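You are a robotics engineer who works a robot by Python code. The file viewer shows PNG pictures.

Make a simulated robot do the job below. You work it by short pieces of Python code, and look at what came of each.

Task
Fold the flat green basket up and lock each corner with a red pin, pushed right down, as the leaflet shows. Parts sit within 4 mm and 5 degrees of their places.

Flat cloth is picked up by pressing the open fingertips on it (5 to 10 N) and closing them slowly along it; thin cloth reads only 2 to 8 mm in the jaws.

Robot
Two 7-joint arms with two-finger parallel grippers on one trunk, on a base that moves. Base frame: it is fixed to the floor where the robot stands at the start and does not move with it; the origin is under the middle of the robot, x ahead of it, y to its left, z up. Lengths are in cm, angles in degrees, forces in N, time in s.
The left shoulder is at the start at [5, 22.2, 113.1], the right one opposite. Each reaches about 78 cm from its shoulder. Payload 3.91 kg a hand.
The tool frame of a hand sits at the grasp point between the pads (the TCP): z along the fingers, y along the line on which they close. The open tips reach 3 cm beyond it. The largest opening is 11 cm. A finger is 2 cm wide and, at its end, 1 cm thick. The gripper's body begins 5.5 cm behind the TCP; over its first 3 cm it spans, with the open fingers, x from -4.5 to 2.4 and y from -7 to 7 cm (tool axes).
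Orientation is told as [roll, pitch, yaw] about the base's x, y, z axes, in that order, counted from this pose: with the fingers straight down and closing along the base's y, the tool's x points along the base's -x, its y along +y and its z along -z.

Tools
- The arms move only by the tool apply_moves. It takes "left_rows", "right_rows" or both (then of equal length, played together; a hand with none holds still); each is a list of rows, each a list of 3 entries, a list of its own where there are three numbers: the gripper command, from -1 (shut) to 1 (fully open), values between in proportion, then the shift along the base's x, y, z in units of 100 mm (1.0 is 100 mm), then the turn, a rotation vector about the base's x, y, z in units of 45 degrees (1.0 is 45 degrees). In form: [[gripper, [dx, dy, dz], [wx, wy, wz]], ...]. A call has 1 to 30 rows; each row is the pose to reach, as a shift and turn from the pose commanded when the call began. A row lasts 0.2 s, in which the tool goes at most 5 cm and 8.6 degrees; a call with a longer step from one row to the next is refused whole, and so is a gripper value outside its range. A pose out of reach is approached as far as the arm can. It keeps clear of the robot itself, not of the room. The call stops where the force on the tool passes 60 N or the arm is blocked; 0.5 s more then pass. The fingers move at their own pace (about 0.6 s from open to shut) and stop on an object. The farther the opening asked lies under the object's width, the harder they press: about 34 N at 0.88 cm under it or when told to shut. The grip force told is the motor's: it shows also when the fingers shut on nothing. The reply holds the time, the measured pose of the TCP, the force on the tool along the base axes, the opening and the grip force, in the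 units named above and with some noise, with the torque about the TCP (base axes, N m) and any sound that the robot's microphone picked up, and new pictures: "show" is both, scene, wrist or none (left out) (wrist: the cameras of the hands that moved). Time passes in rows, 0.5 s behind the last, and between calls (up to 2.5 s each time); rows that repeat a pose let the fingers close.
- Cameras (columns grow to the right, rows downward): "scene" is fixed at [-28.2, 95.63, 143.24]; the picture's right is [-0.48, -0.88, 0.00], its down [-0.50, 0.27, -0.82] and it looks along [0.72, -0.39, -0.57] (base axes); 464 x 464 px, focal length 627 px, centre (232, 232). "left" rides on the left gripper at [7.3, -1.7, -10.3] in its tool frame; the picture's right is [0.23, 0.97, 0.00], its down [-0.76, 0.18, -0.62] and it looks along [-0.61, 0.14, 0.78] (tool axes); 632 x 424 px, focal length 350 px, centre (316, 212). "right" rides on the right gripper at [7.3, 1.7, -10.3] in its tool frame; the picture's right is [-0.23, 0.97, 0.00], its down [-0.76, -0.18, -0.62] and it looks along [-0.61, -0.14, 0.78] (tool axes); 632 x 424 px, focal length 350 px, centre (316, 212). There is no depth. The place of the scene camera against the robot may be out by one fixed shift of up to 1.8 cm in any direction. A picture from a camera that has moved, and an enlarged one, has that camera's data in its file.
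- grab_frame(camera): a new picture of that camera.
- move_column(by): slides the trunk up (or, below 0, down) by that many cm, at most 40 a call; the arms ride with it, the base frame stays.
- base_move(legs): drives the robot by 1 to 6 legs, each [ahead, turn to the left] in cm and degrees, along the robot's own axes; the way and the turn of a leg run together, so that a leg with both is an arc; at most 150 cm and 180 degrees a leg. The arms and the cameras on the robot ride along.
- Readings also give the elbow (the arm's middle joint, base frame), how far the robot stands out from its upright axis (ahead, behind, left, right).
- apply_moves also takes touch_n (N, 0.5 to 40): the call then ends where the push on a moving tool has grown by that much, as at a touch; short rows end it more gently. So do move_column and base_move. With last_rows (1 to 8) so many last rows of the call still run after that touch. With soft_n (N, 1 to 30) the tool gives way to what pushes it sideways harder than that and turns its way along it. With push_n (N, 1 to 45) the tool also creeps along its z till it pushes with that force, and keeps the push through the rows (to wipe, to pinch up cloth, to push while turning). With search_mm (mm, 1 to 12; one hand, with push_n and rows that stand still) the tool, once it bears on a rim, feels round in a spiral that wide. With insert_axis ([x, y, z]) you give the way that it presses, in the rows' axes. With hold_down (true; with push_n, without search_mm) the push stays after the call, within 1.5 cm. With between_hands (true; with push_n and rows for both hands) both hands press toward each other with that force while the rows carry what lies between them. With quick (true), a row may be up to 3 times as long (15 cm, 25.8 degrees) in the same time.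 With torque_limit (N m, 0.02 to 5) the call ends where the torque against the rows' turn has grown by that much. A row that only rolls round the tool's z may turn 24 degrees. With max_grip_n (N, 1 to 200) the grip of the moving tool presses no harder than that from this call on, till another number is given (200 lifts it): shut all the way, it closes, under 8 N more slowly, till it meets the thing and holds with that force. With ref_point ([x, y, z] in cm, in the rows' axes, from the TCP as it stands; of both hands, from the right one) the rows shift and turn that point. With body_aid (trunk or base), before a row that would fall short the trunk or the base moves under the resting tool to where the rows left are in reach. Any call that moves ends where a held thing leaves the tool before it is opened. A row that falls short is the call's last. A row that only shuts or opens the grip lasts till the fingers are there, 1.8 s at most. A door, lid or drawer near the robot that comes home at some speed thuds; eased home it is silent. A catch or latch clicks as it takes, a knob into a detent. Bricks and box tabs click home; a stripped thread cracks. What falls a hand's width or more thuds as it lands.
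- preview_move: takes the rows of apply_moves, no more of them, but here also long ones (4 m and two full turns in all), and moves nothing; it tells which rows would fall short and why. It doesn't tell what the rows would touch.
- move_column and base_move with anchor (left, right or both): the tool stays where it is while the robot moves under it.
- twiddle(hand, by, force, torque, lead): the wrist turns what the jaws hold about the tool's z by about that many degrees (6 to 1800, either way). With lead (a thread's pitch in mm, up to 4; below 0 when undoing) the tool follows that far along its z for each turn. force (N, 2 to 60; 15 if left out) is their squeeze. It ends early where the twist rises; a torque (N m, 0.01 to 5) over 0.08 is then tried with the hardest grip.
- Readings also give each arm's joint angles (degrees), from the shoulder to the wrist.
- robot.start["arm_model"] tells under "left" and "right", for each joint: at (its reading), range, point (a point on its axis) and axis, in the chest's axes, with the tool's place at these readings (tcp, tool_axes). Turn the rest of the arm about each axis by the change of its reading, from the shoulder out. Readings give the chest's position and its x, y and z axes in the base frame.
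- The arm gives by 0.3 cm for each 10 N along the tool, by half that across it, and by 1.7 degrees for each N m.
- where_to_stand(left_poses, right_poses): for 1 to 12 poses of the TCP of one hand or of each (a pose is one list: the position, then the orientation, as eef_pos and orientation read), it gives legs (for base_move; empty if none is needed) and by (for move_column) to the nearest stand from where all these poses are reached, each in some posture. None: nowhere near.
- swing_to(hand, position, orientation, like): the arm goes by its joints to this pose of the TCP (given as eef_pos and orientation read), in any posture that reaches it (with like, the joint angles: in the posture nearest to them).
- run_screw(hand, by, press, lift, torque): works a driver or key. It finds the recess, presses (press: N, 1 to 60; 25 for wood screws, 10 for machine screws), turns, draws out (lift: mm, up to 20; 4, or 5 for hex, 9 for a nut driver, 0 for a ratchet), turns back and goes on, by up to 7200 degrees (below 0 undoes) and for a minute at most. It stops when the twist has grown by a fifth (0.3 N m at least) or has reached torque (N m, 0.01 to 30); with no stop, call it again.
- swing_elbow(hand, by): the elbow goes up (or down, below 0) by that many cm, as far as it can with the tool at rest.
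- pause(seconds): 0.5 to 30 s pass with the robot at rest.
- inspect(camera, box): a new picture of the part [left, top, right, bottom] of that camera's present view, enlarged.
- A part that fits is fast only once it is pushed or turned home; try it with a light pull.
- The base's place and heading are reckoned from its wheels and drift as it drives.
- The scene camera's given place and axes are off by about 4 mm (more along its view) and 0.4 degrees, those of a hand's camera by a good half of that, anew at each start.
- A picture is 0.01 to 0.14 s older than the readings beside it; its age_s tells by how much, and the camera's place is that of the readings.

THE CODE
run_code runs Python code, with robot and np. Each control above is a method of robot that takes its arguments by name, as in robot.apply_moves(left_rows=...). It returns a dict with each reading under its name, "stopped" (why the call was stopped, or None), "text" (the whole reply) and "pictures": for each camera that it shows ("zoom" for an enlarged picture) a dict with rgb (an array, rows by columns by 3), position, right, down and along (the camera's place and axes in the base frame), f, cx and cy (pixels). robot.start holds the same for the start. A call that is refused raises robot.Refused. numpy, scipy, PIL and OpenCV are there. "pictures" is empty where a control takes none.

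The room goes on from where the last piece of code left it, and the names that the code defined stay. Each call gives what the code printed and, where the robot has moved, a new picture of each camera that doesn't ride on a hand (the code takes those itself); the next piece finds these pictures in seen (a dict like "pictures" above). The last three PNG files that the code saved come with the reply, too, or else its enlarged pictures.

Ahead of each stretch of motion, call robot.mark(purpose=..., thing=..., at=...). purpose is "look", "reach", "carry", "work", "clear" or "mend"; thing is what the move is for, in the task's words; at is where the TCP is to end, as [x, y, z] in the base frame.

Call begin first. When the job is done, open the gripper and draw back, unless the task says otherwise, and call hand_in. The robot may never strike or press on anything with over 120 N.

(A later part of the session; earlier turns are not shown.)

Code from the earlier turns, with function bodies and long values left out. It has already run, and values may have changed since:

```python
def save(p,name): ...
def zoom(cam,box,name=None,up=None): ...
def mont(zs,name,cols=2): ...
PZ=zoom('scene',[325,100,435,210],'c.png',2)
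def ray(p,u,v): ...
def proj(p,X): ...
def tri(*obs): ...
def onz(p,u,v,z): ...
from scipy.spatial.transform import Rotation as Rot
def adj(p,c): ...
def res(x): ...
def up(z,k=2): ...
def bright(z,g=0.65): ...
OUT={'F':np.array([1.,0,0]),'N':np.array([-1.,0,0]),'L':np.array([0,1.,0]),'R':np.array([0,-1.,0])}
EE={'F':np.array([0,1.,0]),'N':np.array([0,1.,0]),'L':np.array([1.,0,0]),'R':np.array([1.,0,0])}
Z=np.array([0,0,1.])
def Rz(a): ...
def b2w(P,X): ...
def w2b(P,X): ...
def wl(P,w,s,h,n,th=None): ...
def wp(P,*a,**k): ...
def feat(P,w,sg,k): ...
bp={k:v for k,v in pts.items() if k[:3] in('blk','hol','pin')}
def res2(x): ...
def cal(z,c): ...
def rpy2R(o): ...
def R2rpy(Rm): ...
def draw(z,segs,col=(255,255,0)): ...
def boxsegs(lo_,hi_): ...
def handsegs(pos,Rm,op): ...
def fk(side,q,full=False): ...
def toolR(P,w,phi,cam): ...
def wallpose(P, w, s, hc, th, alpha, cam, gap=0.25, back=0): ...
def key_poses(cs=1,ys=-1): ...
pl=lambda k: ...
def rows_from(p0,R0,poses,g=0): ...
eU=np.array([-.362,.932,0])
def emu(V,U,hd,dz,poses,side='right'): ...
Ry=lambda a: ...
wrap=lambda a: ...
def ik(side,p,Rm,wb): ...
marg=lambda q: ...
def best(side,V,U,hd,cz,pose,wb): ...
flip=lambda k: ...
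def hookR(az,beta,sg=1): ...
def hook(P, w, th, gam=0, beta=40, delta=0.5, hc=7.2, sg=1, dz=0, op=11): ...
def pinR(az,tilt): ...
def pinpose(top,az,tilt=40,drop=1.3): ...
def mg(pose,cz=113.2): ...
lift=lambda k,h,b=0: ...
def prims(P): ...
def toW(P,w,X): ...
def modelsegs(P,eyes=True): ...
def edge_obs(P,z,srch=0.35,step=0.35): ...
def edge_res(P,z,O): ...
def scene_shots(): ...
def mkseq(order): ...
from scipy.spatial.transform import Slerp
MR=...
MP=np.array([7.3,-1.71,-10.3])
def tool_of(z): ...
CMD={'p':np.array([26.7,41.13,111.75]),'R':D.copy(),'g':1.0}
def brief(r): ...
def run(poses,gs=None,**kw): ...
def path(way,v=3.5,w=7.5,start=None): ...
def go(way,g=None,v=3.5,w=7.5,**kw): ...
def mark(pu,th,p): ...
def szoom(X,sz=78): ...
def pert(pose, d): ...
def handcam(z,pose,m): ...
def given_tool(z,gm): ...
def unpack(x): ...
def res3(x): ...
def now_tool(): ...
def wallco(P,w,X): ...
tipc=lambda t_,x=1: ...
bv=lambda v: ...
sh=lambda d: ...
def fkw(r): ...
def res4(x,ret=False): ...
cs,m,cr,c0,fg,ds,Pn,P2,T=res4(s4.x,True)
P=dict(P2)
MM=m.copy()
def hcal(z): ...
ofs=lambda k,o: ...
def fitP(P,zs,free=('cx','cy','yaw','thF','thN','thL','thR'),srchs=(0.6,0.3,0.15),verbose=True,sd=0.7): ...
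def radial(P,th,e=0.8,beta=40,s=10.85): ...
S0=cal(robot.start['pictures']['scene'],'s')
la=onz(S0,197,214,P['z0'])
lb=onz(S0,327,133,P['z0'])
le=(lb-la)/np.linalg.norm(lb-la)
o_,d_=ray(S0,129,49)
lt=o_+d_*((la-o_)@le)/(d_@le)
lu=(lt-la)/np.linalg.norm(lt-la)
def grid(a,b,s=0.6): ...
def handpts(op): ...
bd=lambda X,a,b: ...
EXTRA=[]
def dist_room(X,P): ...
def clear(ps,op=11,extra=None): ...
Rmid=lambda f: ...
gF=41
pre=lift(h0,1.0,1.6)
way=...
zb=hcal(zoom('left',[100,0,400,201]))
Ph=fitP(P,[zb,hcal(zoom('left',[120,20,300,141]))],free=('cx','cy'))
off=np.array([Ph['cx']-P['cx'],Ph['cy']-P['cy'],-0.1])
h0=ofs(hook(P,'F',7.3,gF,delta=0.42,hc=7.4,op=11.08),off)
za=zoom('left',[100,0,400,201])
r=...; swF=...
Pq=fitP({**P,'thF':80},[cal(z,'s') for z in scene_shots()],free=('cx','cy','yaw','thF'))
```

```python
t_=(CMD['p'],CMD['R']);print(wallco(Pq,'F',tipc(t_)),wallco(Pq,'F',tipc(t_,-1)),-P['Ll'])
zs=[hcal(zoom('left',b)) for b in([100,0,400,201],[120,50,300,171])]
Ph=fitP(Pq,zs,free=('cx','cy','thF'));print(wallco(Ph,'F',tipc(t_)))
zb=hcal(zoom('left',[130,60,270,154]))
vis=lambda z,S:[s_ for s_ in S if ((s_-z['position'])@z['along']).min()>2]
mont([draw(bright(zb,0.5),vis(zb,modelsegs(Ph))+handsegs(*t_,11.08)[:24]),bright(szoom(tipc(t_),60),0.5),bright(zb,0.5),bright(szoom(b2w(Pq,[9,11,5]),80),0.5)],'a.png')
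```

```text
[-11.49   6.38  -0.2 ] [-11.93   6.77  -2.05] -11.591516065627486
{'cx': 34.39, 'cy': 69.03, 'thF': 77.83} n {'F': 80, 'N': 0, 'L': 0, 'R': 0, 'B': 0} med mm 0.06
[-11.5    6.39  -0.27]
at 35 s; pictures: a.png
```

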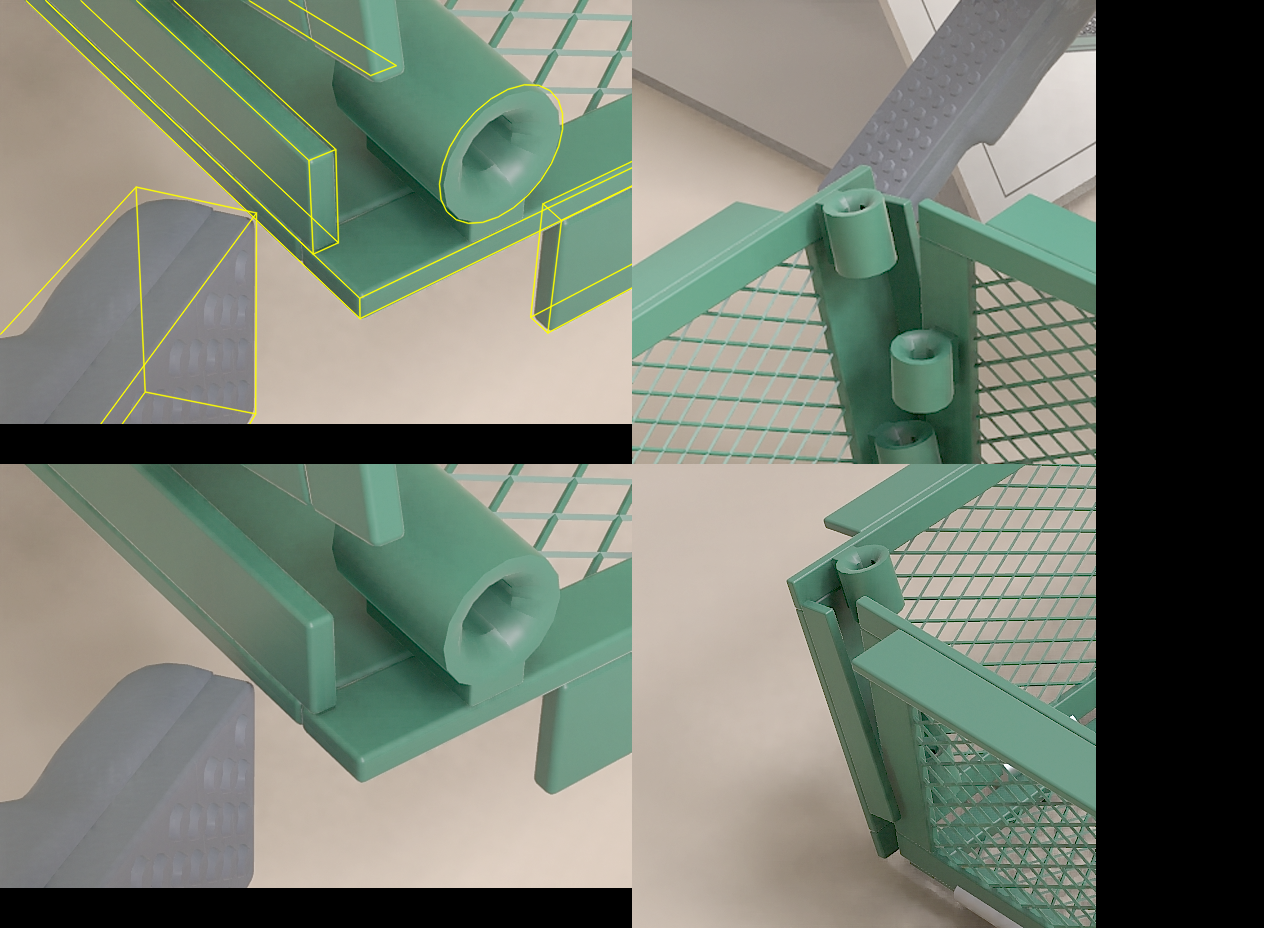

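```python
P.update({k:Pq[k] for k in('cx','cy','yaw','thF')})
hk=lambda th,g:hook(P,'F',th,g,delta=1.15,hc=7.3,op=11.08)
ps=[sh(bv([0.25,0.4,0])),hk(76.5,11),hk(79,10),hk(82,9),hk(85,8),hk(88,7),hk(90,7),hk(90.8,7)]
print([w2b(P,k[0])-w2b(P,CMD['p']) for k in ps[:3]],robot.preview_move(left_rows=rows_from(CMD['p'],CMD['R'],ps))['text'])
mark('work','fold up the far long wall',ps[-1][0])
r=run(ps)
Pq=fitP({**P,'thF':90},[cal(z,'s') for z in scene_shots()],free=('cx','cy','yaw','thF','thN','thR'))
zb=hcal(zoom('left',[100,0,400,201]))
mont([bright(zb,0.6),bright(szoom(b2w(Pq,[7.7,-10,5]),70),0.6)],'a.png')
```

```text
[array([0.25, 0.4 , 0.  ]), array([ 0.48,  1.05, -0.08]), array([ 0.13,  1.07, -0.01])] every row is in reach
t 37.1 stop None pos [47.25, 64.5, 93.23] err [-0.07  0.02  0.12] rot err [-0.04 -0.22 -0.27] 
 F [0.8, 0.8, -1.7] M [0.0, -0.05, 0.01] op 10.99 0.1 q [56.2, 47.1, -31.7, 50.0, 1.7, -98.5, -2.7] elb [23.11, 43.18, 102.99] cz 113.22
{"left joints allow a turn about the tool's z of": [180.0, -190.0]}
{'cx': 34.39, 'cy': 69.03, 'yaw': 23.3, 'thF': 89.9, 'thN': 90.45, 'thR': 90.04} n {'F': 77, 'N': 25, 'L': 0, 'R': 56, 'B': 136} med mm 0.1
at 37 s; pictures: scene, a.png
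```

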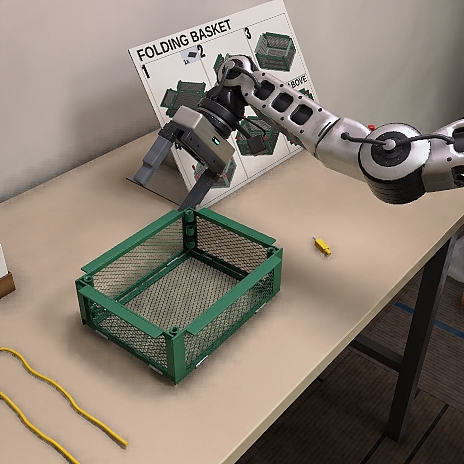

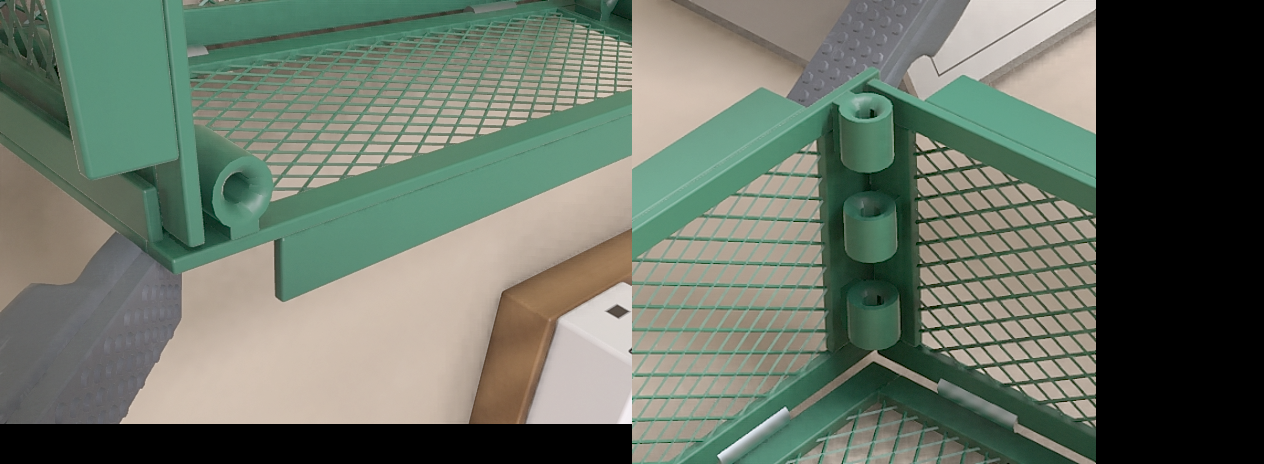

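```python
P.update({k:Pq[k] for k in('cx','cy','yaw')});P.update(thF=90,thN=90,thR=90,thL=90)
CAL={'s':lambda p:cal(p,'s'),'r':lambda p:cal(p,'r'),'l':lambda p:handcam(p,T[0],MM)}
B3={k:tri(*[(CAL[c](p),u,v) for c,p,u,v in o])[0] for k,o in bp.items()};print(B3)
PZc=cal(PZ,'s')
holes=[onz(PZc,u/2,v/2,B3['hole1'][2]) for u,v in [(713,539),(535.5,476),(363,415),(197,356)]]
tops=[onz(PZc,u/2,v/2,B3['pin1'][2]) for u,v in [(751,342),(567.5,281),(391,222),(220,165)]]
print(np.array(holes),np.array(tops))
pinbox=lambda t:(t-[.75,.75,8],t+[.75,.75,0])
EXTRA=[pinbox(t) for t in tops]
TILT=38;AZP=21
g0=pinpose(tops[0],AZP,TILT);pre=(g0[0]-g0[1][:,2]*2.8,g0[1])
mixR=lambda A,B,f:Slerp([0,1],Rot.from_matrix([A,B]))(f).as_matrix()
way=[sh(bv([0.4,-1.0,0.5])),sh(bv([-0.2,-4,2.5])),(0.45*CMD['p']+0.55*pre[0]+[-2,0,4],mixR(CMD['R'],pre[1],0.6)),(pre[0]+[-1,2,1.8],pre[1]),pre]
clear(path(way,1,3)[2:],op=7)
eye=lambda P,sx,sy:wp(P,'F' if sx>0 else 'N',sy*P['es_l'],P['eU'],P['en'])
for az in(50,60): print(robot.preview_move(left_rows=rows_from(CMD['p'],CMD['R'],way+[g0,lift(g0,6),pinpose(eye(P,1,1)+[0,0,10],az,TILT),pinpose(eye(P,1,1)+[0,0,1.2],az,TILT)]))['text'])
mark('reach','first red pin',g0[0])
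r=go(way,g=-0.3,v=3.5)
zb=hcal(zoom('left',[200,40,440,201]));za=cal(szoom(tops[0]-[0,0,2],70),'s')
pl_=[np.array([tops[0],holes[0]])]
mont([draw(bright(zb),pl_),draw(bright(za),pl_)],'a.png')
```

```text
{'blkA': array([44.23, 17.04, 83.94]), 'blkB': array([45.63, 13.38, 83.93]), 'blkBot': array([44.18, 17.03, 80.08]), 'hole1': array([47.02, 16.  , 83.95]), 'blkFar': array([60.92, 23.48, 83.95]), 'pin1': array([46.87, 16.15, 88.95])}
[[47.04 16.01 83.95]
 [51.2  17.61 83.95]
 [55.4  19.23 83.95]
 [59.61 20.84 83.95]] [[46.94 16.13 88.95]
 [51.12 17.73 88.95]
 [55.32 19.33 88.95]
 [59.55 20.94 88.95]]
fing basket/leaflet/pins [0.74 9.55 2.94] [ 0  0 47] | body basket/leaflet/pins [7.94 6.42 9.69] [ 0  0 51] | cam basket/leaflet/pins [11.44 18.69 15.27] [ 0  0 51] | 
every row is in reach
every row is in reach
t 40.8 stop None pos [44.27, 15.04, 92.65] err [-0.07 -0.09 -0.18] rot err [0.   0.21 0.36] 
 F [0.4, 1.0, 0.1] M [-0.04, 0.0, 0.0] op 3.9 0.1 q [65.8, 37.4, -75.4, 123.9, 35.3, -106.4, 94.7] elb [27.76, 38.81, 103.14] cz 113.01
{"left joints allow a turn about the tool's z of": [300.0, -90.0]}
at 41 s; pictures: scene, a.png
```

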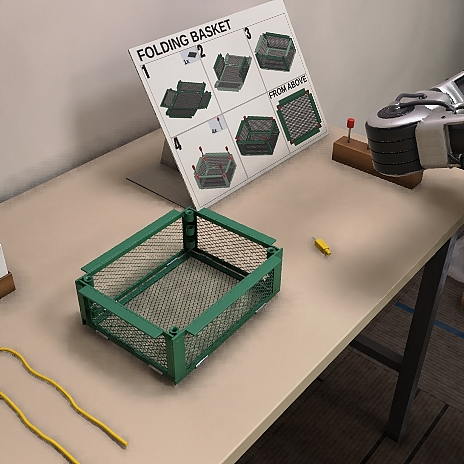

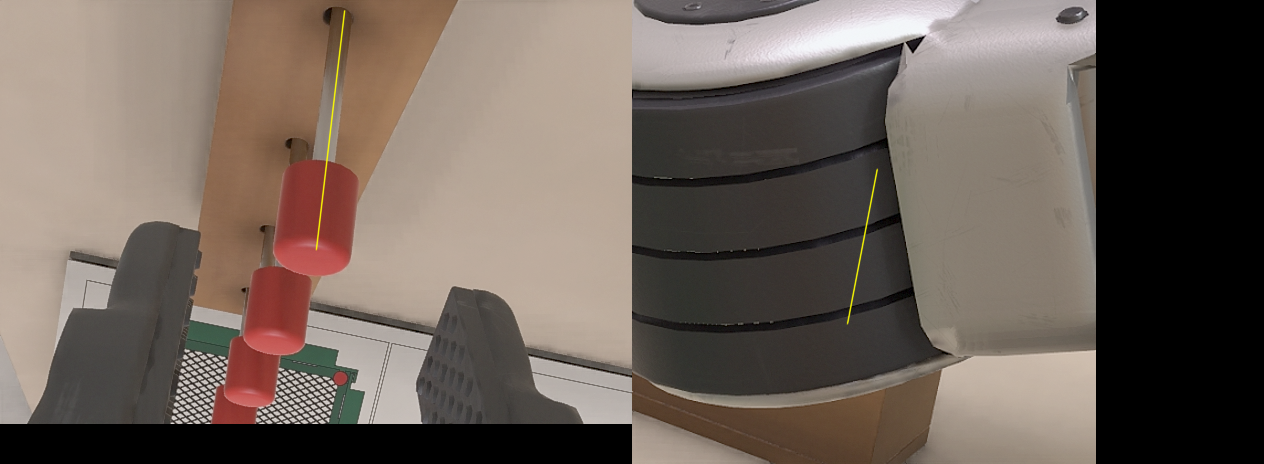

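```python
def grasp_pose(i,lat=-0.05,dz=0.1):
    t=tops[i]+eU*((holes[i]-tops[i])@eU+lat)+[0,0,dz];return pinpose(t,AZP,TILT,drop=1.3)
g0=grasp_pose(0)
r=go([g0],v=1.2)
z0=hcal(zoom('left',[200,40,440,201]))
r=run([g0],gs=-1)
z1=hcal(zoom('left',[200,40,440,201]))
mark('carry','first red pin',pinpose(eye(P,1,1)+[0,0,1.6],55,TILT)[0])
if 0.9<r['left_opening']<1.7 and np.linalg.norm(r['left_ft_force'])<10:
    r=go([lift(g0,6.5)],v=1.6)
z2=hcal(robot.grab_frame(camera='left')['pictures']['left'])
mont([bright(z0),bright(z1),z2],'a.png')
```

```text
t 42.1 stop None pos [45.89, 15.55, 90.73] err [-0.13 -0.02  0.  ] rot err [0.   0.21 0.26] 
 F [-0.2, -0.2, -0.4] M [-0.01, 0.0, 0.0] op 3.9 0.0 q [64.3, 37.9, -76.5, 119.8, 32.9, -101.7, 92.9] elb [27.33, 39.02, 103.0] cz 113.01
{"left joints allow a turn about the tool's z of": [300.0, -140.0]}
t 42.6 stop None pos [45.89, 15.55, 90.72] err [-0.13 -0.02 -0.01] rot err [0.   0.21 0.26] 
 F [0.4, 1.1, 0.2] M [-0.01, 0.02, 0.0] op 1.22 34.1 q [64.3, 37.9, -76.5, 119.8, 32.9, -101.7, 92.9] elb [27.51, 38.87, 102.55] cz 113.01
{'left_mean force': [-0.02, -0.1, 0.08], 'right_mean force': [-0.29, 0.44, -0.2], "left joints allow a turn about the tool's z of": [300.0, -140.0]}
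t 44.2 stop None pos [46.0, 15.4, 97.29] err [-0.02 -0.17  0.06] rot err [0.   0.21 0.26] 
 F [-1.0, 0.1, 0.3] M [0.0, 0.01, 0.0] op 1.22 33.9 q [72.5, 37.4, -73.0, 121.7, 42.4, -107.4, 92.0] elb [28.88, 38.86, 106.32] cz 113.2
{"left joints allow a turn about the tool's z of": [290.0, -90.0]}
at 44 s; pictures: scene, a.png
```

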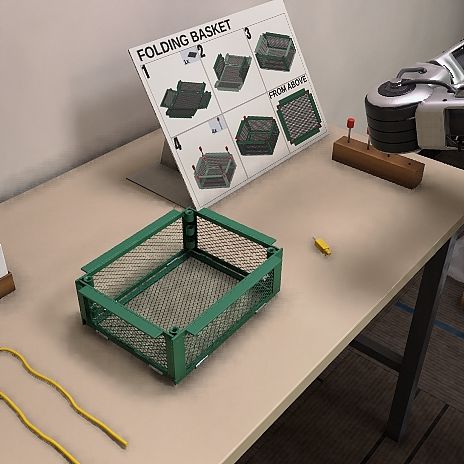

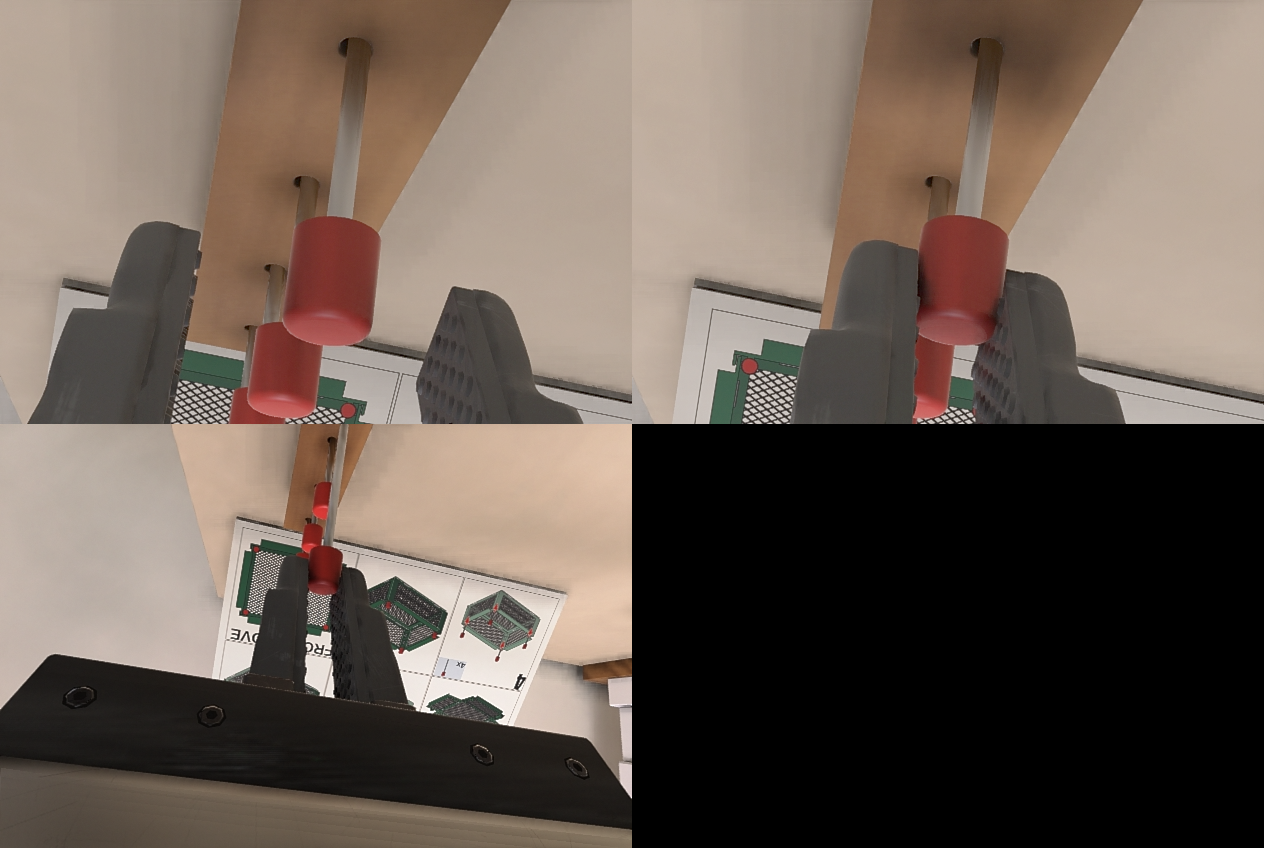

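```python
EXTRA=[pinbox(t) for t in tops[1:]]
E=eye(P,1,1);AZ=52
hov=pinpose(E+[0,0,8.55+1.0],AZ,TILT)
pin_t=np.array([1,0,3])+np.linspace(-1.3,7.4,20)[:,None]*(pinR(0,TILT).T@-Z)
def carry_way(hov):
    c=CMD['p'];a=c+(hov[0]-c)*0.3;a[2]=hov[0][2]+1.5;b=c+(hov[0]-c)*0.97;b[2]=hov[0][2]+1.3
    return[(a,mixR(CMD['R'],hov[1],0.35)),(b,hov[1]),hov]
way=carry_way(hov);clear(path(way,1,3),op=1.3,extra=pin_t)
r=go(way,v=4)
SS=[cal(z,'s') for z in scene_shots()];Pq=fitP(P,SS,free=('cx','cy','yaw','thF','thN','thR'))
zh=hcal(zoom('left',[205,0,475,181]));zs_=cal(szoom(E+[0,0,4.3],100),'s');zt=cal(szoom(E+[0,0,0.6],40),'s')
mont([bright(zh),bright(zs_),bright(zt)],'a.png',3)
```

```text
fing basket/leaflet/pins [ 8.25 19.72  6.41] [67 41  0] | body basket/leaflet/pins [14.1  22.81 14.88] [67 48  0] | cam basket/leaflet/pins [14.08 30.86 19.41] [67 53  4] | held basket/leaflet/pins [ 0.85 17.65  3.48] [67 39  0] | 
t 48.3 stop None pos [36.75, 80.61, 99.93] err [-0.05  0.02  0.14] rot err [0.3  0.06 0.19] 
 F [0.1, 0.0, 0.3] M [0.01, -0.03, 0.04] op 1.22 33.9 q [67.2, 87.2, -60.5, 49.1, 74.5, -57.4, 16.1] elb [8.43, 51.84, 112.63] cz 113.15
{"left joints allow a turn about the tool's z of": [180.0, -150.0]}
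{'cx': 34.37, 'cy': 69.03, 'yaw': 23.24, 'thF': 89.84, 'thN': 90.42, 'thR': 89.92} n {'F': 81, 'N': 23, 'L': 0, 'R': 55, 'B': 79} med mm 0.09
at 48 s; pictures: scene, a.png
```

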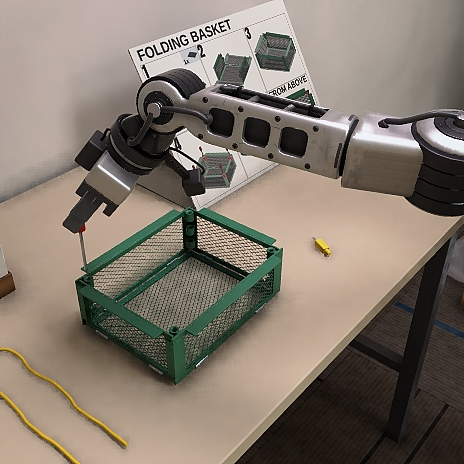

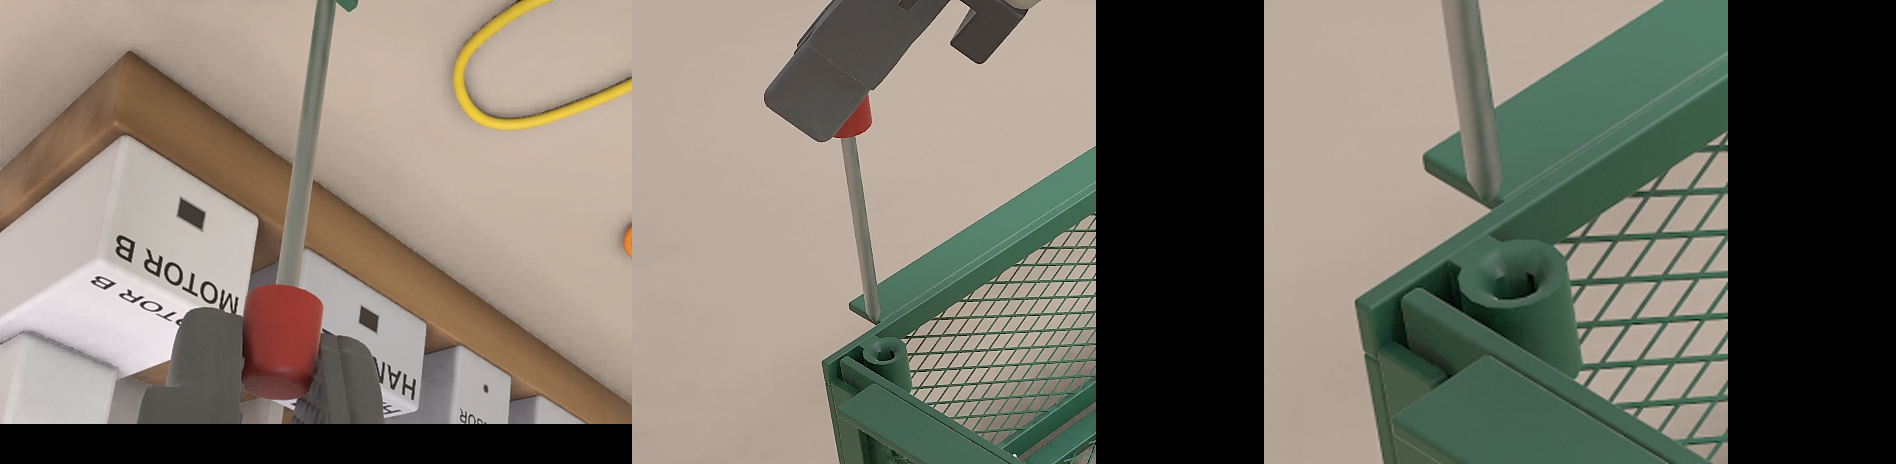

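```python
def plane(z,a,b):
    o,d1=ray(z,*a);_,d2=ray(z,*b);n=np.cross(d1,d2);n/=np.linalg.norm(n);return n,n@o
def axis2(pl1,pl2):
    at=lambda zz:np.linalg.solve(np.array([pl1[0],pl2[0],Z]),[pl1[1],pl2[1],zz]);return at
def tip_on(at,z,uv):
    zz=np.linspace(85,100,1501);X=np.array([at(v) for v in zz]);return X[np.linalg.norm(proj(z,X)-uv,axis=1).argmin()]
P.update({k:Pq[k] for k in('cx','cy','yaw')});E=eye(P,1,1)
ph=plane(zh,(290.5,280),(326,2));ps_=plane(zs_,(217,140),(241,308));at=axis2(ph,ps_)
tip=tip_on(at,zt,(225,204));Es=onz(zt,249,273,E[2])
print('eye',E,Es,'tip',tip,'axis at eye',at(E[2])-Es,'at head',at(E[2]+9)-Es,'zt only',axis2(ph,plane(zt,(196,2),(221,180)))(tip[2]+1)-Es)
print('finger corner',CMD['p']+CMD['R']@[1,0,3]-Es,'head bottom',tip_on(at,zs_,(215,124))-Es)
print(proj(zs_,CMD['p']+CMD['R']@[1,0.7,3]),proj(zs_,CMD['p']+CMD['R']@[1,1.65,3]),proj(zs_,CMD['p']+CMD['R']@[-1,1.65,3]),proj(zh,wp(P,'F',P['fl'],P['H'],-P['fd'])))
```

```text
eye [37.44 81.42 88.56] [37.48 81.42 88.56] tip [37.57 81.54 89.55] axis at eye [0.12 0.13 0.  ] at head [-0.11  0.03  9.  ] zt only [0.07 0.12 1.99]
finger corner [-0.03  0.01  8.25] head bottom [-0.09  0.04  8.03]
[204.79 130.93] [191.98 151.35] [128.56 107.62] [231.16  -7.39]
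at 48 s; pictures: none, as the robot has not moved
```

```python
print(proj(zh,wp(P,'F',P['Ll'],P['H'],-P['t'])),proj(zh,wp(P,'L',P['fs'],P['H'],-P['fd'])))
def straight(tip,dirn,target):
    d=dirn/np.linalg.norm(dirn);Q=Rot.from_rotvec(np.cross(d,Z)).as_matrix()
    return target+Q@(CMD['p']-tip),Q@CMD['R']
a0=straight(tip,at(99)-at(90),(E+Es)/2+[0,0,0.4])
SH=7.0
ps=[(0.5*(a0[0]+CMD['p']),a0[1]),a0]+[lift(a0,-d) for d in np.arange(0.5,SH+0.4+0.5,0.5)]
mark('work','push the first red pin down its corner',ps[-1][0])
r=run(ps,touch_n=8)
print(r['text'][-300:]);print('down',a0[0][2]-r['left_eef_pos'][2]-0.4)
mont([bright(zoom('left',[205,0,475,181])),bright(szoom(E+[0,0,0.6],50))],'a.png')
```

```text
[348.79  17.41] [450.47  -1.65]
t 52.2 stop None pos [36.83, 80.67, 91.91] err [-0.12  0.08  0.19] rot err [ 0.24 -0.04  0.17] 
 F [0.1, 0.5, 1.0] M [0.06, -0.03, 0.0] op 1.22 34.2 q [56.4, 83.9, -64.8, 44.8, 82.5, -46.3, 16.8] elb [9.64, 51.55, 110.83] cz 113.16
{"left joints allow a turn about the tool's z of": [180.0, -150.0]}
eft joints allow a turn about the tool's z of: [180.0, -150.0]
trunk travel left (down, up): [-37.3, 10.9]
robot x, y, heading: [-0.13, 0.09, -0.0]
stands out: [40.6, 29.3, 83.7, 29.3]
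chest position: [-0.06, 0.03, 113.16]
chest axes: [[1.0, 0.0, 0.0001], [0.0, 1.0, 0.0002], [-0.0001, -0.0002, 1.0]]
down 6.911347530564958
at 52 s; pictures: scene, a.png
```

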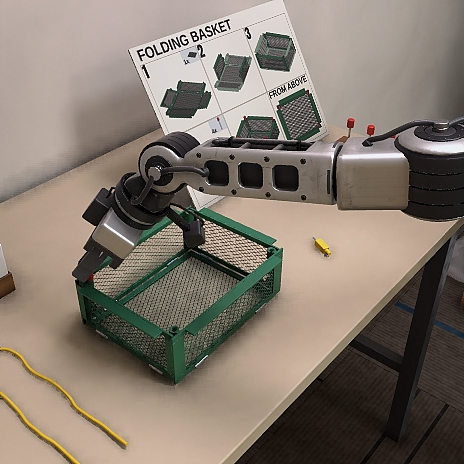

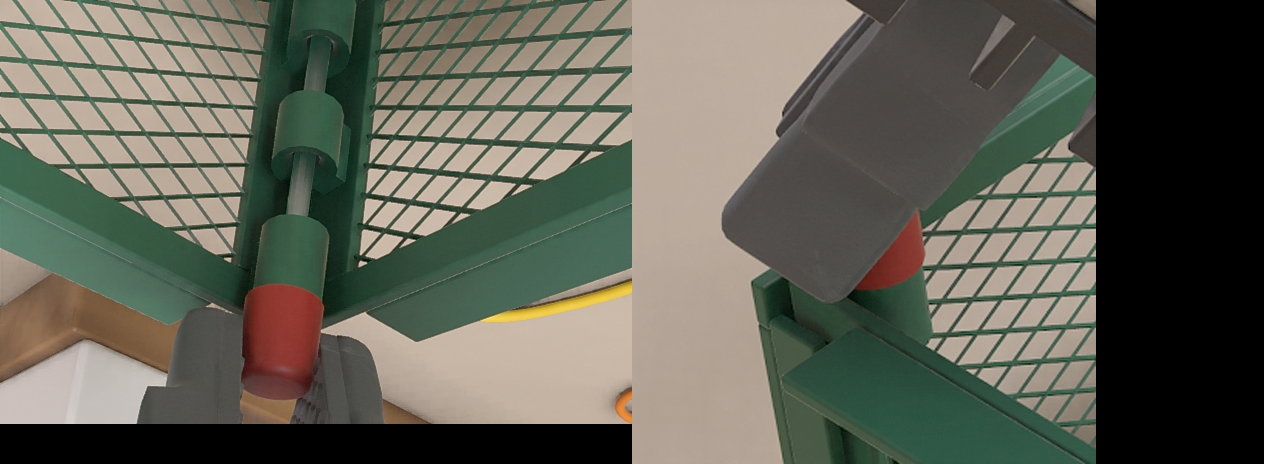

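```python
c_before=CMD['p'].copy()
r=run([sh([0,0,-0.12]),sh([0,0,-0.24]),sh([0,0,-0.32])])
za=cal(szoom(E+[0,0,0.6],50),'s')
an=np.linspace(0,2*np.pi,30);circ=lambda c,r_:c+r_*np.stack([np.cos(an),np.sin(an),0*an],1)
mont([bright(zoom('left',[205,0,475,181])),draw(bright(za),[circ(Es,0.7)])],'a.png')
```

```text
t 53.0 stop None pos [36.8, 80.65, 91.9] err [-0.15  0.06  0.5 ] rot err [ 0.43 -0.29  0.21] 
 F [0.5, 0.3, 8.5] M [0.08, -0.05, 0.0] op 1.22 34.3 q [56.0, 84.0, -64.8, 44.9, 82.8, -45.7, 16.9] elb [9.64, 51.55, 110.83] cz 113.17
{"left joints allow a turn about the tool's z of": [180.0, -150.0]}
at 53 s; pictures: scene, a.png
```

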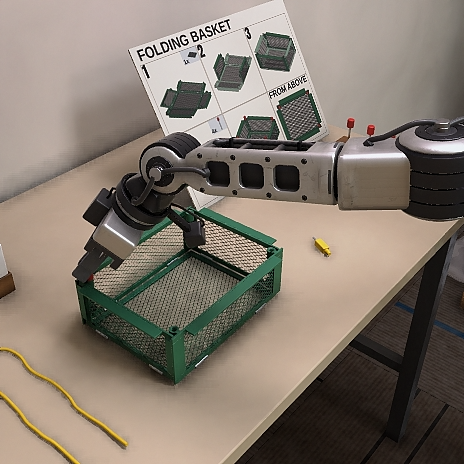

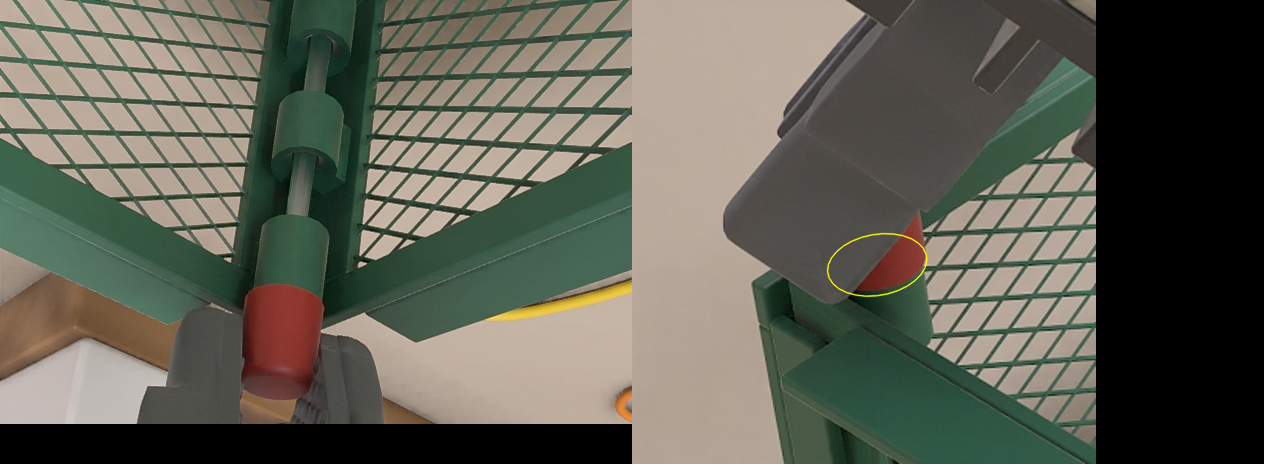

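```python
def release(name):
    mark('clear',name,CMD['p']-CMD['R'][:,2]*3.5+[0,0,0.8])
    a=sh([0,0,0.26]);return run([a,a],gs=[-1,-0.35])
def reach_pin(i,name):
    g0=grasp_pose(i);pre=(g0[0]-g0[1][:,2]*2.8,g0[1])
    a=sh(-CMD['R'][:,2]*3.2+[0,0,0.8]);mid=0.5*(a[0]+pre[0]);mid[2]=97
    way=[a,(mid,mixR(CMD['R'],pre[1],0.55)),(pre[0]+[-1.2,1.8,1.8],pre[1]),pre]
    clear(path(way,1,3)[4:],op=3.6)
    mark('reach',name,g0[0]);r=go(way,v=4)
    zb=hcal(zoom('left',[200,20,440,181]));return draw(bright(zb),[np.array([tops[i],holes[i]])])
release('first red pin')
EXTRA=[pinbox(t) for t in tops[1:]]+[pinbox(E+[0,0,1.6])]
zb=reach_pin(1,'second red pin')
Pq=fitP(P,[cal(z,'s') for z in scene_shots()],free=('cx','cy','yaw','thF','thN','thR'))
mont([zb,bright(szoom(E+[0,0,-2],70))],'a.png')
```

```text
t 53.9 stop None pos [36.85, 80.54, 91.76] err [-0.1  -0.05  0.1 ] rot err [-0.01 -0.04  0.05] 
 F [-0.6, 0.1, 0.5] M [0.0, -0.01, 0.03] op 3.6 0.0 q [55.9, 84.2, -64.8, 45.2, 83.0, -46.1, 17.0] elb [9.38, 51.52, 111.26] cz 113.22
{"left joints allow a turn about the tool's z of": [190.0, -150.0]}
fing basket/leaflet/pins [ 3.67 17.01  1.71] [ 0 24 65] | body basket/leaflet/pins [ 9.7  21.11  9.76] [ 0 18 65] | cam basket/leaflet/pins [ 9.45 29.77 15.33] [ 0 14 65] | 
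t 58.0 stop None pos [48.59, 16.63, 93.05] err [-0.    0.08  0.12] rot err [ 0.22 -0.13  0.12] 
 F [0.3, -0.5, -0.3] M [0.02, -0.03, -0.01] op 3.6 0.1 q [65.8, 37.9, -72.5, 115.6, 34.9, -100.7, 87.3] elb [27.89, 38.91, 103.59] cz 113.24
{"left joints allow a turn about the tool's z of": [290.0, -150.0]}
{'cx': 34.42, 'cy': 68.99, 'yaw': 23.05, 'thF': 89.92, 'thN': 90.38, 'thR': 90.02} n {'F': 79, 'N': 22, 'L': 1, 'R': 55, 'B': 140} med mm 0.1
at 58 s; pictures: scene, a.png
```

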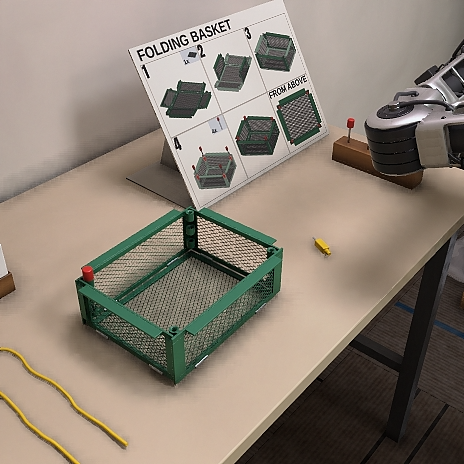

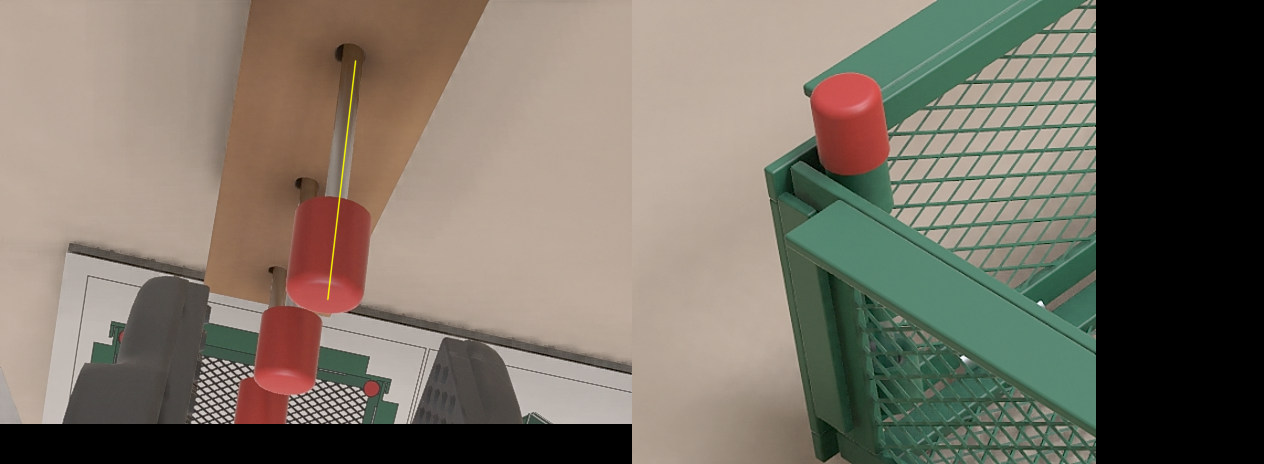

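```python
P.update({k:Pq[k] for k in('cx','cy','yaw')})
tip_t=a0[1].T@((E+Es)/2+[0,0,0.4]-a0[0]);Rfix=Rz(-AZ)@a0[1];print(tip_t)
placed=[(1,1)]
def fetch(i,name,sx,sy,az,dz):
    global EXTRA,E
    g0=grasp_pose(i,dz=dz);E=eye(P,sx,sy);Rm=Rz(az)@Rfix;hov=(E+[0,0,1.0]-Rm@tip_t,Rm)
    t=robot.preview_move(left_rows=rows_from(CMD['p'],CMD['R'],[g0,lift(g0,6),lift(hov,1.5),lift(hov,-8.3)]))['text'];assert 'every' in t,t
    ps=path([g0],1.2);r=run(ps+[g0],gs=[CMD['g']]*len(ps)+[-1])
    assert 0.9<r['left_opening']<1.7 and np.linalg.norm(r['left_ft_force'])<10
    EXTRA=[pinbox(t) for t in tops[i+1:]]+[pinbox(eye(P,*c)+[0,0,1.6]) for c in placed]
    mark('carry',name,hov[0]-[0,0,8])
    u=lift(g0,5);c=u[0];a=c+(hov[0]-c)*0.25;a[2]=hov[0][2]+1.2;b=c+(hov[0]-c)*0.96;b[2]=hov[0][2]+1.2
    way=[(a,mixR(u[1],hov[1],0.3)),(b,hov[1]),hov];clear(path(way,1,3,start=u),op=1.3,extra=pin_t)
    ps=[lift(g0,h) for h in(0.7,2,3.5,5)]+path(way,4,start=u)
    t=robot.preview_move(left_rows=rows_from(CMD['p'],CMD['R'],ps))['text'];assert 'every' in t,t
    return run(ps)
def look_pin():
    global Pq,zh,zs_,zt
    Pq=fitP(P,[cal(z,'s') for z in scene_shots()],free=('cx','cy','yaw'))
    zh=hcal(zoom('left',[205,0,475,181]));zs_=cal(szoom(E+[0,0,4.3],100),'s');zt=cal(szoom(E+[0,0,0.6],40),'s')
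    mont([bright(zh),bright(zs_),bright(zt)],'a.png',3)
r=fetch(1,'second red pin',-1,1,65,0.0);look_pin()
```

```text
[ 5.34 -0.03  8.82]
t 59.6 stop None pos [50.13, 17.25, 90.69] err [-0.07  0.08  0.06] rot err [ 0.07 -0.19 -0.  ] 
 F [1.2, -1.0, 0.1] M [-0.08, -0.04, 0.01] op 1.23 33.9 q [63.8, 38.2, -73.5, 111.7, 32.4, -95.6, 85.9] elb [27.37, 39.21, 102.72] cz 113.24
{"left joints allow a turn about the tool's z of": [290.0, -150.0]}
fing basket/leaflet/pins [ 8.25 21.2   5.26] [65  0  0] | body basket/leaflet/pins [14.19 27.57 13.77] [65  0  0] | cam basket/leaflet/pins [14.7  35.92 19.06] [65  0  0] | held basket/leaflet/pins [ 0.86 18.94  3.63] [65  0  0] | 
t 64.6 stop None pos [23.07, 74.34, 99.95] err [ 0.04 -0.07  0.13] rot err [ 0.14  0.24 -0.02] 
 F [-1.3, -0.6, 1.2] M [0.0, 0.0, 0.01] op 1.21 34.3 q [64.6, 118.6, -75.5, 90.8, 74.5, -55.3, 48.0] elb [-5.95, 49.21, 119.03] cz 113.24
{"left joints allow a turn about the tool's z of": [220.0, -130.0]}
{'cx': 34.42, 'cy': 69.01, 'yaw': 23.09} n {'F': 79, 'N': 24, 'L': 0, 'R': 17, 'B': 121} med mm 0.13
at 65 s; pictures: scene, a.png
```

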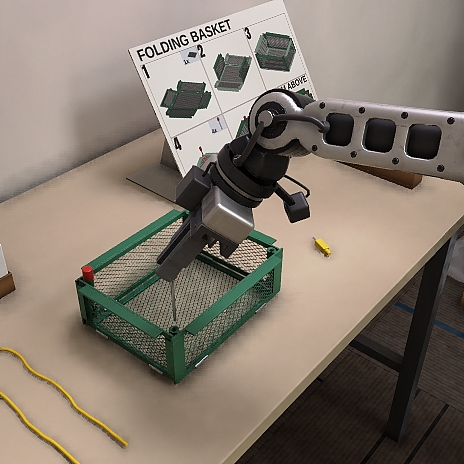

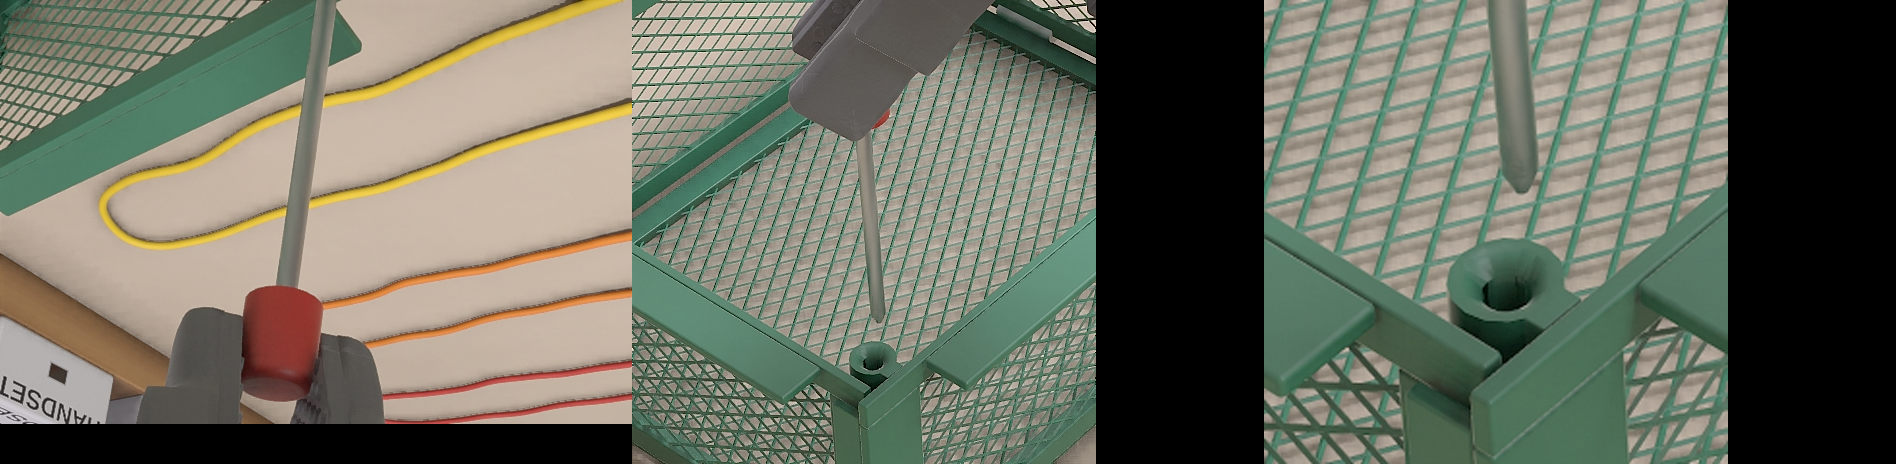

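```python
def measure(h1,h2,s1,s2,tp,ey):
    global at,tip,Es
    at=axis2(plane(zh,h1,h2),plane(zs_,s1,s2));tip=tip_on(at,zt,tp);Es=onz(zt,*ey,E[2])
    print('eye',E,Es,'tip',tip-Es,'at head',at(E[2]+9)-Es,'finger corner',CMD['p']+CMD['R']@[1,0,3]-Es)
measure((288,280),(325.5,2),(233.5,146),(245,305),(257,193),(242,280))
print(proj(zh,wp(P,'L',-P['fs'],P['H'],-P['fd'])),onz(zh,363,49,E[2])-wp(P,'L',-P['fs'],P['H'],-P['fd']))
```

```text
eye [23.34 75.33 88.56] [23.39 75.36 88.56] tip [-0.08 -0.19  1.22] at head [-0.03 -0.15  9.  ] finger corner [ 0.02 -0.04  8.26]
[360.14  54.07] [-0.09 -0.16  0.02]
at 65 s; pictures: none, as the robot has not moved
```

```python
def insert(name):
    tgt=(E+Es)/2;hgt=tip[2]-E[2];a0=straight(tip,at(99)-at(90),tgt+[0,0,0.5])
    corner=(a0[0]+a0[1]@[1,0,3])[2]-E[2];dep=corner-0.2
    ps=[(0.5*(a0[0]+CMD['p']),a0[1]),a0]+[lift(a0,-d) for d in np.linspace(0,dep,16)[1:]]
    mark('work','push the %s down its corner'%name,ps[-1][0]-[0,0,0.1])
    r=run(ps,touch_n=8)
    if not r['stopped']: r=run([sh([0,0,-0.17]),sh([0,0,-0.33])])
    mont([bright(zoom('left',[205,0,475,181])),draw(bright(cal(szoom(E+[0,0,0.6],50),'s')),[circ(Es,0.7)])],'a.png');return r
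r=insert('second red pin')
```

```text
t 68.3 stop None pos [22.99, 74.53, 91.8] err [-0.03 -0.01  0.04] rot err [ 0.1  -0.07 -0.03] 
 F [0.4, -0.1, 0.5] M [0.0, 0.01, 0.0] op 1.21 33.5 q [63.5, 114.6, -89.1, 89.4, 67.9, -41.7, 58.0] elb [-4.47, 50.23, 118.11] cz 113.24
{"left joints allow a turn about the tool's z of": [240.0, -120.0]}
t 68.9 stop None pos [23.01, 74.54, 91.86] err [-0.01  0.    0.43] rot err [ 0.22 -0.04  0.03] 
 F [-0.8, -0.5, 5.7] M [0.04, -0.03, 0.03] op 1.21 34.0 q [63.4, 114.7, -89.3, 89.7, 67.2, -41.3, 58.8] elb [-4.53, 50.17, 117.73] cz 113.25
{"left joints allow a turn about the tool's z of": [360.0, -120.0]}
at 69 s; pictures: scene, a.png
```

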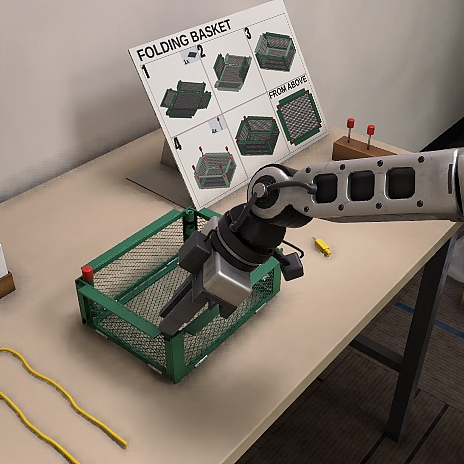

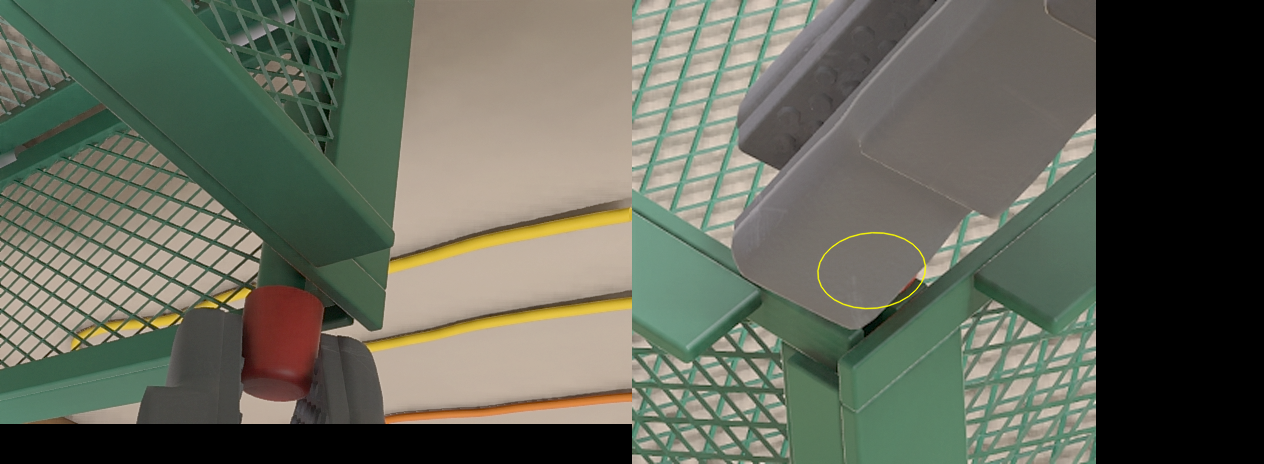

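```python
release('second red pin');placed.append((-1,1))
EXTRA=[pinbox(t) for t in tops[2:]]+[pinbox(eye(P,*c)+[0,0,1.6]) for c in placed]
zb=reach_pin(2,'third red pin')
Pq=fitP(P,[cal(z,'s') for z in scene_shots()],free=('cx','cy','yaw','thF','thN','thR'))
mont([zb,draw(bright(cal(szoom(E+[0,0,-2],70),'s')),[circ(Es,0.7)])],'a.png')
```

```text
t 69.6 stop None pos [22.99, 74.44, 91.75] err [-0.03 -0.1   0.06] rot err [-0.05  0.08  0.03] 
 F [-1.0, -0.5, -0.3] M [-0.01, 0.03, 0.0] op 3.53 0.1 q [63.4, 114.6, -89.2, 89.5, 68.0, -41.6, 58.1] elb [-4.55, 50.09, 117.8] cz 113.23
{"left joints allow a turn about the tool's z of": [240.0, -120.0]}
fing basket/leaflet/pins [ 3.67 17.35  1.72] [ 0 64 64] | body basket/leaflet/pins [ 9.52 23.73  9.76] [ 0 64 64] | cam basket/leaflet/pins [11.22 32.09 15.33] [ 0 64 64] | 
t 73.6 stop None pos [52.92, 18.3, 93.14] err [0.13 0.13 0.21] rot err [0.07 0.24 0.52] 
 F [0.5, -0.8, 0.3] M [-0.01, -0.01, -0.01] op 3.53 0.1 q [70.2, 38.3, -75.1, 106.5, 37.8, -93.1, 83.3] elb [28.37, 39.33, 105.28] cz 113.25
{"left joints allow a turn about the tool's z of": [280.0, -160.0]}
{'cx': 34.45, 'cy': 69.02, 'yaw': 22.91, 'thF': 89.95, 'thN': 90.32, 'thR': 89.94} n {'F': 81, 'N': 22, 'L': 0, 'R': 55, 'B': 142} med mm 0.09
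at 74 s; pictures: scene, a.png
```

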